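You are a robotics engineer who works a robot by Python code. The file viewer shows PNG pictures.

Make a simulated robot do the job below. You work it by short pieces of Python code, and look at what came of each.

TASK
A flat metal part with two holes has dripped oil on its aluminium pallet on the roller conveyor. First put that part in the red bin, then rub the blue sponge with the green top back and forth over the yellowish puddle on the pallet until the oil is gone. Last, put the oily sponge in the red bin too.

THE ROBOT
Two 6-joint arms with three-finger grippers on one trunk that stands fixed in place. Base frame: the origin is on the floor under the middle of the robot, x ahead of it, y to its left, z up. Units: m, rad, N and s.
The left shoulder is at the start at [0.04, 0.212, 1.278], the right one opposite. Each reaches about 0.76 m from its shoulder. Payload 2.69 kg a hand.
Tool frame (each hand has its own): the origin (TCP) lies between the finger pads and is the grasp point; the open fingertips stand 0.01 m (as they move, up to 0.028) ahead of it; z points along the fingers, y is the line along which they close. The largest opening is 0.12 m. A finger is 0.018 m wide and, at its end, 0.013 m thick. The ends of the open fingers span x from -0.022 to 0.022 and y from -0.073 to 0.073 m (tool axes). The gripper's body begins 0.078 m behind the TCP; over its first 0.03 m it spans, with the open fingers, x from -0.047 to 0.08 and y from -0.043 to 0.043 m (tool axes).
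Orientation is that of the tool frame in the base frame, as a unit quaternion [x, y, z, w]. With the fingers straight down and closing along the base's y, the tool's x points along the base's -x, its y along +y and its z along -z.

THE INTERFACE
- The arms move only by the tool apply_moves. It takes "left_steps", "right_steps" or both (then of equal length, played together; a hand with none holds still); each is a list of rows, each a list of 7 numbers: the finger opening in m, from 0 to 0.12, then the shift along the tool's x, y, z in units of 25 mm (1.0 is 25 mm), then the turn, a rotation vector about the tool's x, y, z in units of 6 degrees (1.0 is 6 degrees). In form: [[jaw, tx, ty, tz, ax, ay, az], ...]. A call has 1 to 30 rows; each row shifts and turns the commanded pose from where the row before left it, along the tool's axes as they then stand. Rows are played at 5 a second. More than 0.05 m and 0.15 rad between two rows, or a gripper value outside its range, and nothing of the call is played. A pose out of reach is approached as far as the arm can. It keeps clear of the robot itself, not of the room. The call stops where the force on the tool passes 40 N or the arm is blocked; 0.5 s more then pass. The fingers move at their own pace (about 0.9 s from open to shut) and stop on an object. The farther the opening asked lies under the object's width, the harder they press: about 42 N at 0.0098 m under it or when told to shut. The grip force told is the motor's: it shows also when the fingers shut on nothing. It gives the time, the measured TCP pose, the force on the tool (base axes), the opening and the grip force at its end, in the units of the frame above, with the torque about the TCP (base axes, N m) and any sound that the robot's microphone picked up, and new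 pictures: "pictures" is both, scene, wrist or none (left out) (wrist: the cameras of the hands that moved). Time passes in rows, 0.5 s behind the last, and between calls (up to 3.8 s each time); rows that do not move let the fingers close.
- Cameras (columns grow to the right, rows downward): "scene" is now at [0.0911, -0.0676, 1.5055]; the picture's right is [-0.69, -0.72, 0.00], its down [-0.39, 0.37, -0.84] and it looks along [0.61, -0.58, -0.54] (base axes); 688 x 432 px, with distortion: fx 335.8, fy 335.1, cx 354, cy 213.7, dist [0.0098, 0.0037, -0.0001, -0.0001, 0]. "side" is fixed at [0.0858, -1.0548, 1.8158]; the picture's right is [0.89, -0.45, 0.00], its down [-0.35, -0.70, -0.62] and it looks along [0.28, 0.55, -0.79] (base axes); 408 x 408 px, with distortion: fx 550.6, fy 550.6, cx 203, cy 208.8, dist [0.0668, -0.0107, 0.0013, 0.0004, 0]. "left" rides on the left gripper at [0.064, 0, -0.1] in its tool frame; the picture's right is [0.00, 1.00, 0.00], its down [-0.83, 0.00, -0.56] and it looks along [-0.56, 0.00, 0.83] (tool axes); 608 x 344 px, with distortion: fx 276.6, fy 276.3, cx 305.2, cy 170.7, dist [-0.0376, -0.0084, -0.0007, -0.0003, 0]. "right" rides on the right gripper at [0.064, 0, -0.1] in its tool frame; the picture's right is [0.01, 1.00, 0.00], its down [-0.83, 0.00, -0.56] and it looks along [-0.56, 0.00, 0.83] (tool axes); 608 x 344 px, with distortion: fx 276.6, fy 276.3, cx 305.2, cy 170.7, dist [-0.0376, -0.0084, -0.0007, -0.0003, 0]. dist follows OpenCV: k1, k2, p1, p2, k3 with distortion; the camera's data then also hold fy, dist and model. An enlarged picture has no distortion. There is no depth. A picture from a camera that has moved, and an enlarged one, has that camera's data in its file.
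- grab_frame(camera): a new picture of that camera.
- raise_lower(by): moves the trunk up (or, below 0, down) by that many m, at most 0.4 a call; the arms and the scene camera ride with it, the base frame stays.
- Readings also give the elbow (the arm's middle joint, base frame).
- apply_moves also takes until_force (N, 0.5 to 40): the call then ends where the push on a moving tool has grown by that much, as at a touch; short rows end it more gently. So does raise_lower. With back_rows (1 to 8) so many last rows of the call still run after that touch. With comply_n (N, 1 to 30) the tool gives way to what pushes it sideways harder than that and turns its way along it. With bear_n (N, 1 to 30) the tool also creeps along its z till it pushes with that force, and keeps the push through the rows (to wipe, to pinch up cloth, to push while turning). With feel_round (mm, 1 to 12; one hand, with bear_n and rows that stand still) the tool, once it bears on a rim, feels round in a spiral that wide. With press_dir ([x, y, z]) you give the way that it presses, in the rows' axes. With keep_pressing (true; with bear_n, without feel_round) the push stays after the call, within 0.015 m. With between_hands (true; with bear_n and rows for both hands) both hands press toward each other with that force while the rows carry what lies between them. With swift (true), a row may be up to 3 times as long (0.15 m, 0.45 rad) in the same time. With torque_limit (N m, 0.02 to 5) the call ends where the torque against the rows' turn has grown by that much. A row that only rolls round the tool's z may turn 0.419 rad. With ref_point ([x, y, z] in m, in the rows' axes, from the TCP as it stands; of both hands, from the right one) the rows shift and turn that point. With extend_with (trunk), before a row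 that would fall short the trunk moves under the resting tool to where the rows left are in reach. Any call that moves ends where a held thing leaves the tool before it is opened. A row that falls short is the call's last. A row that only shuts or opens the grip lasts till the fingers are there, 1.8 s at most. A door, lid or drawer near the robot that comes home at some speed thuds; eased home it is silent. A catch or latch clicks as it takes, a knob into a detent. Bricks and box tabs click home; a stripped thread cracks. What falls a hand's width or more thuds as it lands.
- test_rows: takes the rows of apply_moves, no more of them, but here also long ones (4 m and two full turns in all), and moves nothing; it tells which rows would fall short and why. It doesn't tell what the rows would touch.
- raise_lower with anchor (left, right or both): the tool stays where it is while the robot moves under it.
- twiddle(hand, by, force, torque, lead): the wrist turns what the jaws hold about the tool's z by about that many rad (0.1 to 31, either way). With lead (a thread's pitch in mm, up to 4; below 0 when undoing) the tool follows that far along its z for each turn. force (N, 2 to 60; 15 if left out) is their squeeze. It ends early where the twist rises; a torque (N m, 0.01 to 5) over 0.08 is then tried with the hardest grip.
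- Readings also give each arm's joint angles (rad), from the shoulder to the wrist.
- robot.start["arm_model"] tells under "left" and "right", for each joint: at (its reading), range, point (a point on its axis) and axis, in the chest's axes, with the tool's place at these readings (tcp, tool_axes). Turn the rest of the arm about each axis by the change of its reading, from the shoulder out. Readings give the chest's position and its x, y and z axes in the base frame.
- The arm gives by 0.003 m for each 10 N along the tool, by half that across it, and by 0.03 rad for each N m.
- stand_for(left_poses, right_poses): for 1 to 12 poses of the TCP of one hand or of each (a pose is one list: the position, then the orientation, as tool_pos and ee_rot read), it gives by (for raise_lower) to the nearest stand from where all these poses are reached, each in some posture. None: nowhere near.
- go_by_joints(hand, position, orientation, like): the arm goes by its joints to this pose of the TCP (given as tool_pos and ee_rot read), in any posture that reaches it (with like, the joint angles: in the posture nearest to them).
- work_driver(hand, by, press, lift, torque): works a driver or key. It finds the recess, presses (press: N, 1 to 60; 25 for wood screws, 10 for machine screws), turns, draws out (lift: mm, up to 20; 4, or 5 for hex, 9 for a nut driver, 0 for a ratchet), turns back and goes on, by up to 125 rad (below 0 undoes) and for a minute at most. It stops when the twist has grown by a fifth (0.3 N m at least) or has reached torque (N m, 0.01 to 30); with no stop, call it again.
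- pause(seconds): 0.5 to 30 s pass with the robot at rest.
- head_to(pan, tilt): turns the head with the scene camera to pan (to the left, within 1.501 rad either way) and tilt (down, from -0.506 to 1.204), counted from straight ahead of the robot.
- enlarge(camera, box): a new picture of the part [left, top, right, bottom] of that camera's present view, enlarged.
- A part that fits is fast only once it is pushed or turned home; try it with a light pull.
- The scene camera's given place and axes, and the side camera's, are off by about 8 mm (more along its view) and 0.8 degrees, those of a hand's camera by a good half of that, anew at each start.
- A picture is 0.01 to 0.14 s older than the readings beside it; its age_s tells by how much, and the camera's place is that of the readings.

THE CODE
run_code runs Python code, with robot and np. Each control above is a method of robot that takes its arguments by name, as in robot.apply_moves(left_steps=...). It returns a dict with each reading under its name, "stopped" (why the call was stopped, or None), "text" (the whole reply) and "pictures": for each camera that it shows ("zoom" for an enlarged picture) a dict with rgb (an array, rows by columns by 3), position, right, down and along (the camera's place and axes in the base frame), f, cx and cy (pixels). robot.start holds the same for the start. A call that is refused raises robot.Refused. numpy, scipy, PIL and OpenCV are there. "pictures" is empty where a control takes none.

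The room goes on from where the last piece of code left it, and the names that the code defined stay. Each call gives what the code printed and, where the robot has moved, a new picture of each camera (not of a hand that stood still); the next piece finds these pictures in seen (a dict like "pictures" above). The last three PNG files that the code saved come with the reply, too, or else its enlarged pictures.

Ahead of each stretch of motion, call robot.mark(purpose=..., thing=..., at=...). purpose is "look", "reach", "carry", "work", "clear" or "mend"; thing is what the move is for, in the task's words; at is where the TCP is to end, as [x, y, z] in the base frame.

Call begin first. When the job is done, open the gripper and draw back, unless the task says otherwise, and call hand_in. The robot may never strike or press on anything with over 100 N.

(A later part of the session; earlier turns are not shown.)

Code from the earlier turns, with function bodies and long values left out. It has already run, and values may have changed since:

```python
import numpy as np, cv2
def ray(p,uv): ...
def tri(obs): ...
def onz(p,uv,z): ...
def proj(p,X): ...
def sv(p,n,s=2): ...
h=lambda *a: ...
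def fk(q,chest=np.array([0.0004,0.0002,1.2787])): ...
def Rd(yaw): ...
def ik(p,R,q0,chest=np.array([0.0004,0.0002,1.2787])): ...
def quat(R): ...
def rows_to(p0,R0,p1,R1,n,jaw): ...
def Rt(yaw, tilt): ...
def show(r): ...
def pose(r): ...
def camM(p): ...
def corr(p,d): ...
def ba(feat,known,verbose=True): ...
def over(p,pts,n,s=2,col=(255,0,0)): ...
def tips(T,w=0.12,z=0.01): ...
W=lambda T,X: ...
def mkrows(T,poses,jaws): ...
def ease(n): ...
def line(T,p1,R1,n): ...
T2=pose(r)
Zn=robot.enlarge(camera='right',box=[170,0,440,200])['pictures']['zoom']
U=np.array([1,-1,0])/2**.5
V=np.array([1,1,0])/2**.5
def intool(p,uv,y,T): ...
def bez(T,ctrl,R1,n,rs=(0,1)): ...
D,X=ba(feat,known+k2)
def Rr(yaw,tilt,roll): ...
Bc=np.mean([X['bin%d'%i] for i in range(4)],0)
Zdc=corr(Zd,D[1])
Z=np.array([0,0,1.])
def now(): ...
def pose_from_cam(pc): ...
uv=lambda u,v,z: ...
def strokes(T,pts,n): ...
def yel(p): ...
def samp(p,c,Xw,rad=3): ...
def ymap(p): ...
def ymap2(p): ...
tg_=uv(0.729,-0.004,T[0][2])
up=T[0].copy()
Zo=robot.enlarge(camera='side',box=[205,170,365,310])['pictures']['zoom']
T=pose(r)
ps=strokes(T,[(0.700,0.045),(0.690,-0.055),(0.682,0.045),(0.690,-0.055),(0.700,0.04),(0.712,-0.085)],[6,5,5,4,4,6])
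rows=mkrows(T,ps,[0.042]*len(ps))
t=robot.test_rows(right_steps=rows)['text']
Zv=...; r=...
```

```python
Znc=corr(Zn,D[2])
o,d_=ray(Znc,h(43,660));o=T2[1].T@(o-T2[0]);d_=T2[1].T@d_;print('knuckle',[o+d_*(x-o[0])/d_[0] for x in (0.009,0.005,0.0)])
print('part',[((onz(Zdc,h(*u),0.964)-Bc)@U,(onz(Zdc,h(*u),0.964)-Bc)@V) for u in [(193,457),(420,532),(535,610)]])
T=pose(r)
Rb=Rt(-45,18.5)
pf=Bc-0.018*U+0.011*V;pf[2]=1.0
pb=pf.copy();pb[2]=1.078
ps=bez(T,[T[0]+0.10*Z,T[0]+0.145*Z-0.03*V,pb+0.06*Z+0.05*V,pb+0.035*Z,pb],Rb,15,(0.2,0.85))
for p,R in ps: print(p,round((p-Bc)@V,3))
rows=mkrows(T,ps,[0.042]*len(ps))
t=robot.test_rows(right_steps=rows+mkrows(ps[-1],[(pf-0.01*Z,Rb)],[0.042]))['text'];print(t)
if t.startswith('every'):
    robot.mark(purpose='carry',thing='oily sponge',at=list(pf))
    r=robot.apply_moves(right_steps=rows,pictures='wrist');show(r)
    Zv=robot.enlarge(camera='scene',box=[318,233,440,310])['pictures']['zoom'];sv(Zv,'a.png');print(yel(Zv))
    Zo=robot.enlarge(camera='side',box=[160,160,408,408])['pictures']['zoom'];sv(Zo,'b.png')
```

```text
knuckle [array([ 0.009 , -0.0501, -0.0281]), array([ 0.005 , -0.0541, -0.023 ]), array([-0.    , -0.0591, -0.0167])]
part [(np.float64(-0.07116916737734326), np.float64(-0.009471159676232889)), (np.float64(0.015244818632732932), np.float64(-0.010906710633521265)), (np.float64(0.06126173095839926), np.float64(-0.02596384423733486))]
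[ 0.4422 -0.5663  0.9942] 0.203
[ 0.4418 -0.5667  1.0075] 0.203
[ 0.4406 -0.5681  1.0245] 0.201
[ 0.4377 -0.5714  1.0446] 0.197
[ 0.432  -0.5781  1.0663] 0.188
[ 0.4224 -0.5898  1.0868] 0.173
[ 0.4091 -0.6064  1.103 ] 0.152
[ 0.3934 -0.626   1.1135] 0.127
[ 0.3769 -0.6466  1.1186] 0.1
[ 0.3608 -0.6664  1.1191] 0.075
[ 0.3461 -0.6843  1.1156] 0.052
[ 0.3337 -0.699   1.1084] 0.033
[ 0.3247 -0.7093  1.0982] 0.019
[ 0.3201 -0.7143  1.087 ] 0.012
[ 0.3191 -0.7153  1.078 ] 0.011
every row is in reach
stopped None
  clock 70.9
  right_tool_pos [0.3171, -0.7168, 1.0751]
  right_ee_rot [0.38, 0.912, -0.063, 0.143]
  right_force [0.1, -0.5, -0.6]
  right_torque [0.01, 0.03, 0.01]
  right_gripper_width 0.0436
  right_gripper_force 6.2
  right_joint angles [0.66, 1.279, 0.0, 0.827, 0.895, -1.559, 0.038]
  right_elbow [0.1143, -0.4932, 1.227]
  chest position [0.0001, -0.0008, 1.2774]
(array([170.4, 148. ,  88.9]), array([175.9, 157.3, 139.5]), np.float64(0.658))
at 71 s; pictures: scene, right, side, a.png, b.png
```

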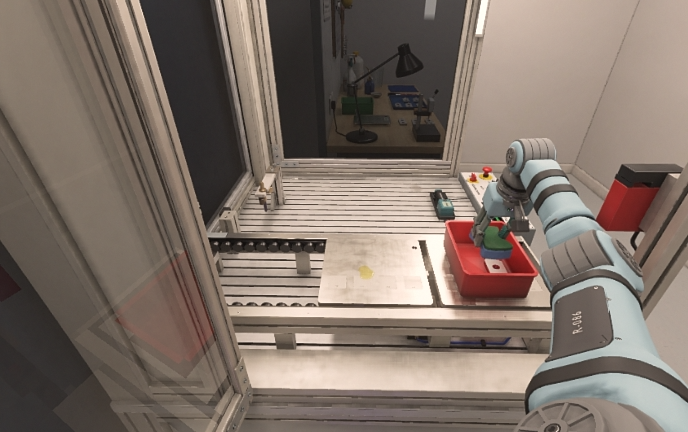

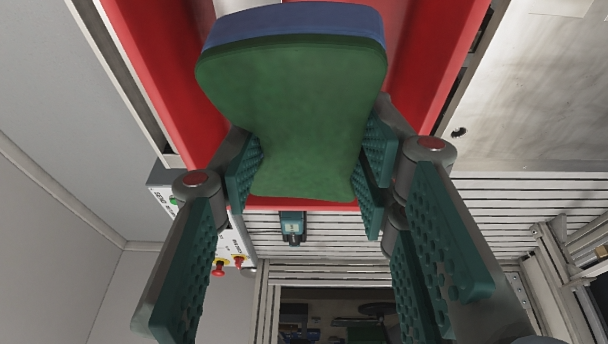

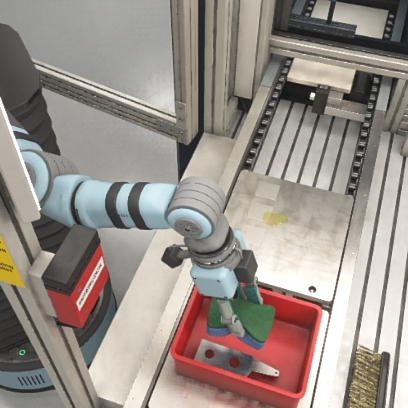

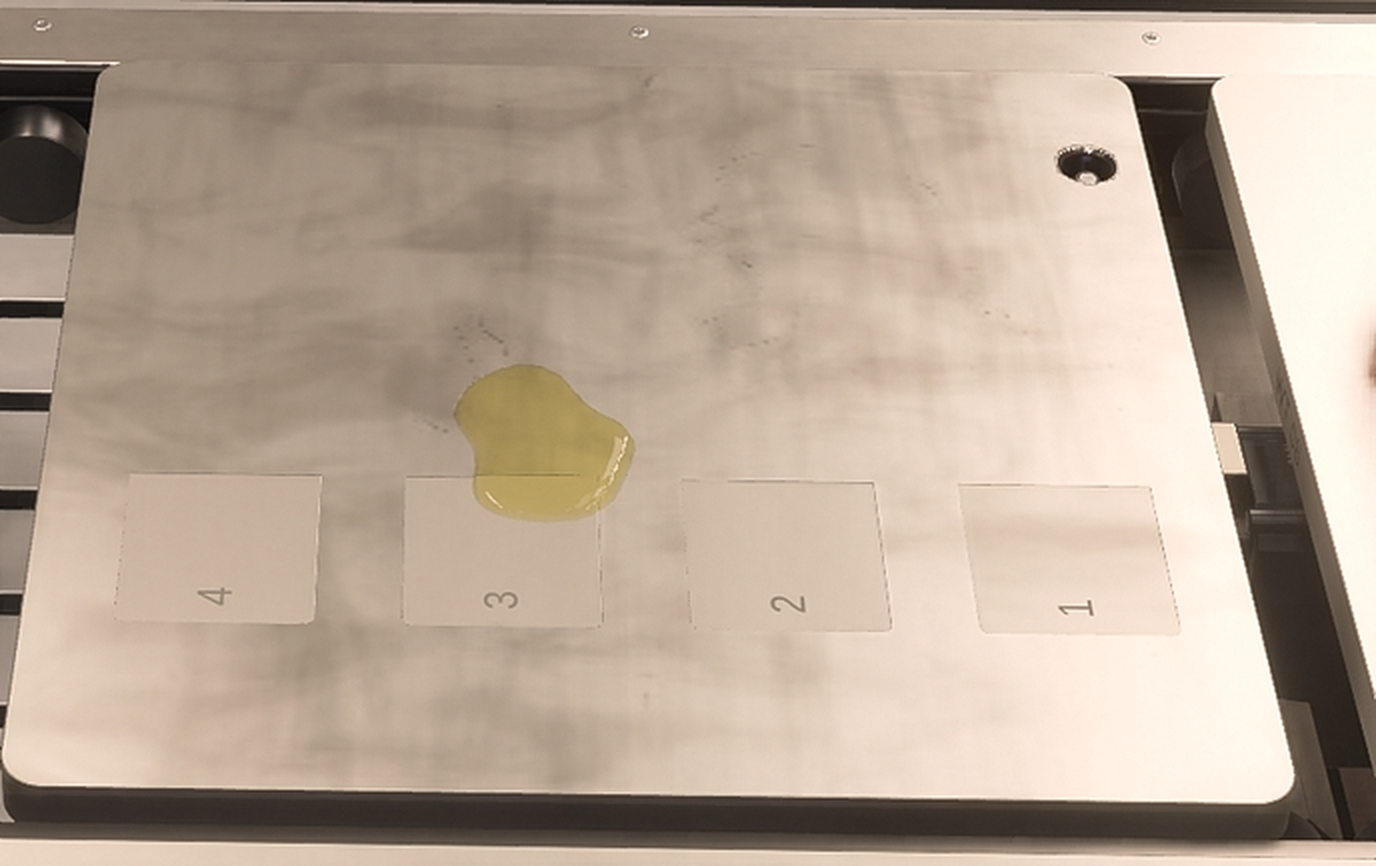

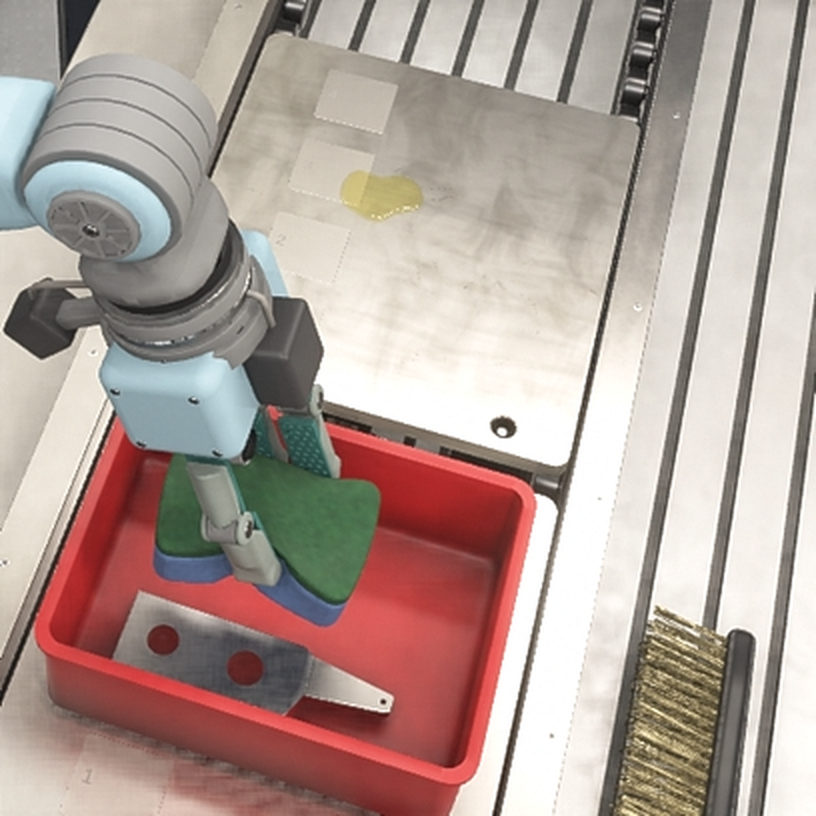

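```python
T=pose(r);print((T[0]-Bc)@U,(T[0]-Bc)@V)
p1=pf.copy();p1[2]=1.017
# plan from the commanded pose, which the hand has caught up with by now
Tc=pose_from_cam(robot.grab_frame(camera='right')['pictures']['right']);print(Tc[0])
r=robot.apply_moves(right_steps=mkrows(T,line(T,p1-0.001*V,Rb,4),[0.042]*4),pictures='none');show(r)
T=pose(r);print((T[0]-Bc)@U,(T[0]-Bc)@V)
if r['stopped'] is None:
    r=robot.apply_moves(right_steps=mkrows(T,[(T[0]-[0,0,0.004*(i+1)],T[1]) for i in range(5)],[0.042]*5),until_force=2.5,pictures='wrist');show(r)
    T=pose(r);print((T[0]-Bc)@U,(T[0]-Bc)@V)
Zo=robot.enlarge(camera='side',box=[160,258,340,408])['pictures']['zoom'];sv(Zo,'b.png')
```

```text
-0.01831649018456141 0.008520498387867594
[ 0.3147 -0.7173  1.0767]
stopped None
  clock 72.2
  right_tool_pos [0.3188, -0.7154, 1.0146]
  right_ee_rot [0.379, 0.911, -0.061, 0.149]
  right_force [-0.3, -0.8, 0.3]
  right_torque [-0.02, 0.02, -0.03]
  right_gripper_width 0.0436
  right_gripper_force 6.5
  right_joint angles [0.466, 1.246, 0.0, 0.803, 1.002, -1.374, 0.065]
  right_elbow [0.1072, -0.4914, 1.2082]
  chest position [0.0002, -0.0006, 1.2774]
-0.01810435815020543 0.010712529409545845
stopped stopped in row 4 (right hand): the force on the tool changed by as much as was asked; the commanded pose now lies on the row's line, as far along as the tool got
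  clock 73.5
  right_tool_pos [0.3198, -0.716, 1.0075]
  right_ee_rot [0.38, 0.911, -0.063, 0.149]
  right_force [-0.4, 0.2, 2.0]
  right_torque [-0.09, 0.02, 0.02]
  right_gripper_width 0.0436
  right_gripper_force 6.7
  right_joint angles [0.456, 1.236, 0.0, 0.792, 1.0, -1.354, 0.061]
  right_elbow [0.1059, -0.4886, 1.2073]
  chest position [0.0004, 0.0001, 1.2794]
-0.016972987300307 0.010995372122020512
at 73 s; pictures: scene, right, side, b.png
```

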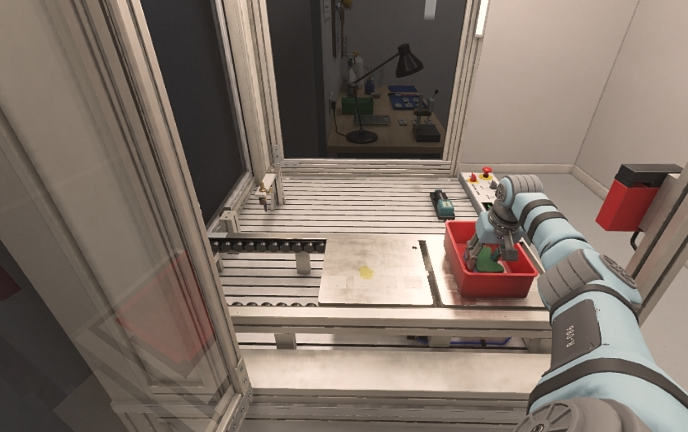

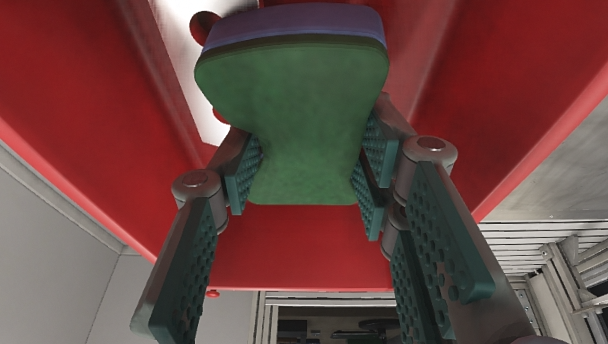

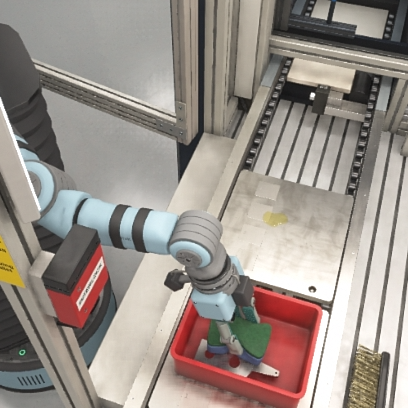

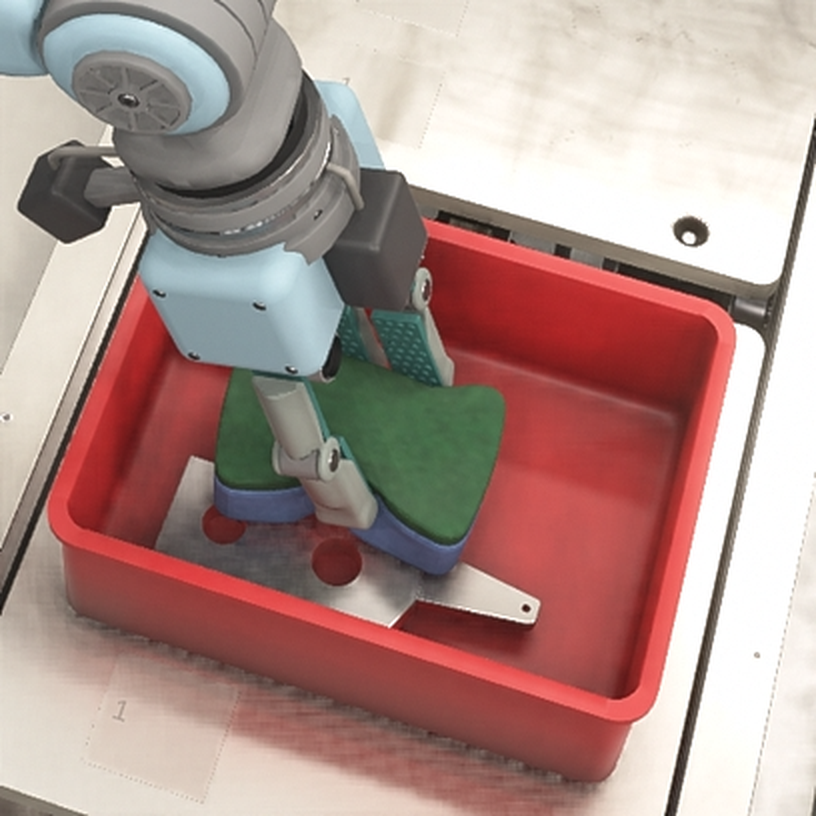

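```python
T=pose(r)
end=T[0]+0.14*Z+0.05*V-0.035*U
robot.mark(purpose='clear',thing='oily sponge',at=list(end))
ps=[(T[0],T[1]),(T[0],T[1])]+bez(T,[T[0]+0.06*Z,T[0]+0.12*Z,end],T[1],9)
for p,_ in ps: print(p,round((p-Bc)@V,3))
jaws=[0.06,0.074]+[0.074]*5+[0.085,0.1,0.12,0.12]
rows=mkrows(T,ps,jaws)
t=robot.test_rows(right_steps=rows)['text'];print(t)
if t.startswith('every'):
    r=robot.apply_moves(right_steps=rows,pictures='wrist');show(r)
Zo=robot.enlarge(camera='side',box=[160,160,408,408])['pictures']['zoom'];sv(Zo,'b.png')
Zv=robot.enlarge(camera='scene',box=[310,195,570,325])['pictures']['zoom'];sv(Zv,'a.png')
```

```text
[ 0.3198 -0.716   1.0075] 0.011
[ 0.3198 -0.716   1.0075] 0.011
[ 0.3198 -0.716   1.0172] 0.011
[ 0.3198 -0.7158  1.033 ] 0.011
[ 0.32   -0.7149  1.0537] 0.012
[ 0.3205 -0.712   1.0776] 0.014
[ 0.3217 -0.7053  1.1017] 0.02
[ 0.3238 -0.6934  1.1224] 0.03
[ 0.3264 -0.6784  1.1364] 0.042
[ 0.3288 -0.6648  1.1441] 0.054
[ 0.3304 -0.6559  1.1475] 0.061
every row is in reach
stopped None
  clock 76.5
  right_tool_pos [0.3293, -0.6555, 1.1482]
  right_ee_rot [0.377, 0.911, -0.064, 0.151]
  right_force [-0.5, 0.2, 0.8]
  right_torque [0.0, 0.0, 0.02]
  right_gripper_width 0.1196
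  right_gripper_force 0.0
  right_joint angles [0.532, 1.429, 0.0, 1.246, 1.121, -1.726, 0.384]
  right_elbow [0.0863, -0.5034, 1.2594]
  chest position [0.0008, -0.0001, 1.2794]
at 76 s; pictures: scene, right, side, b.png, a.png
```

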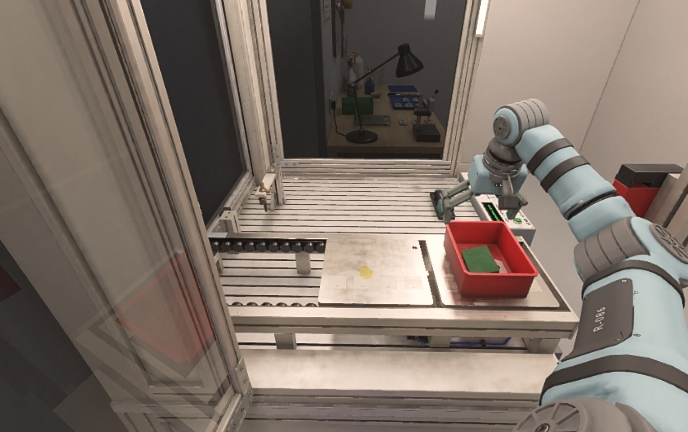

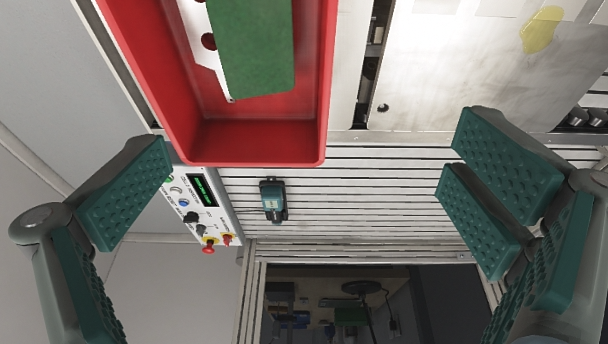

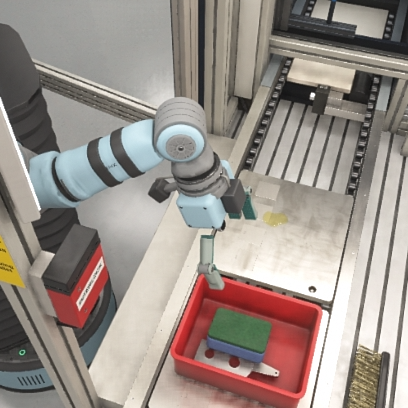

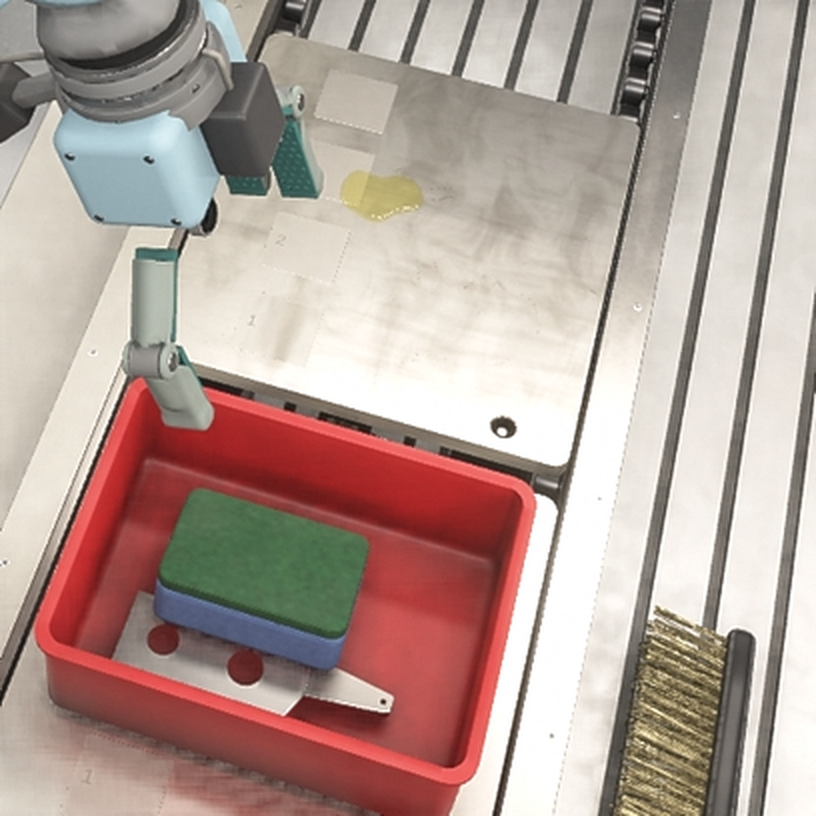

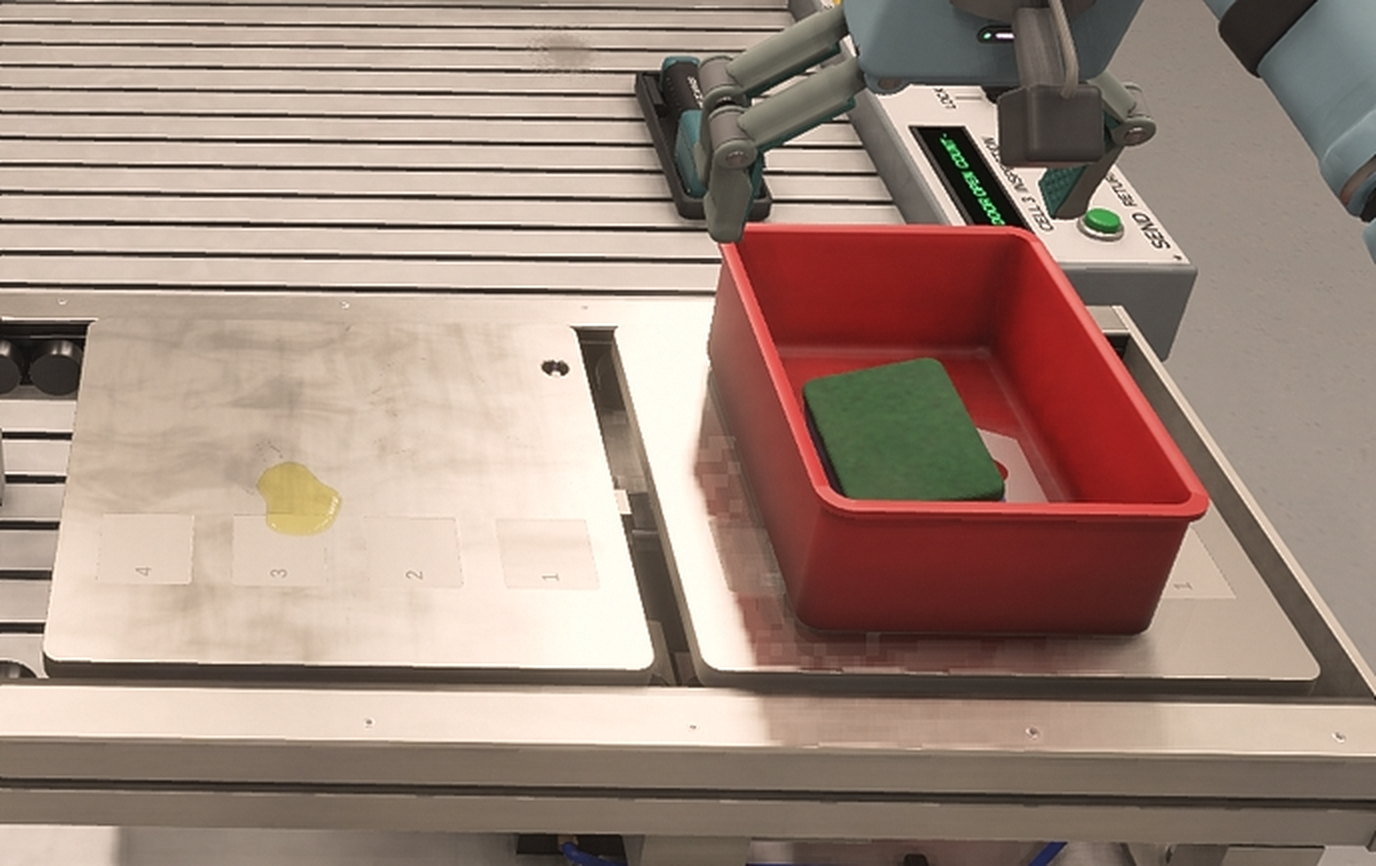

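Request:
hand_in()

```text
Handed in.
```

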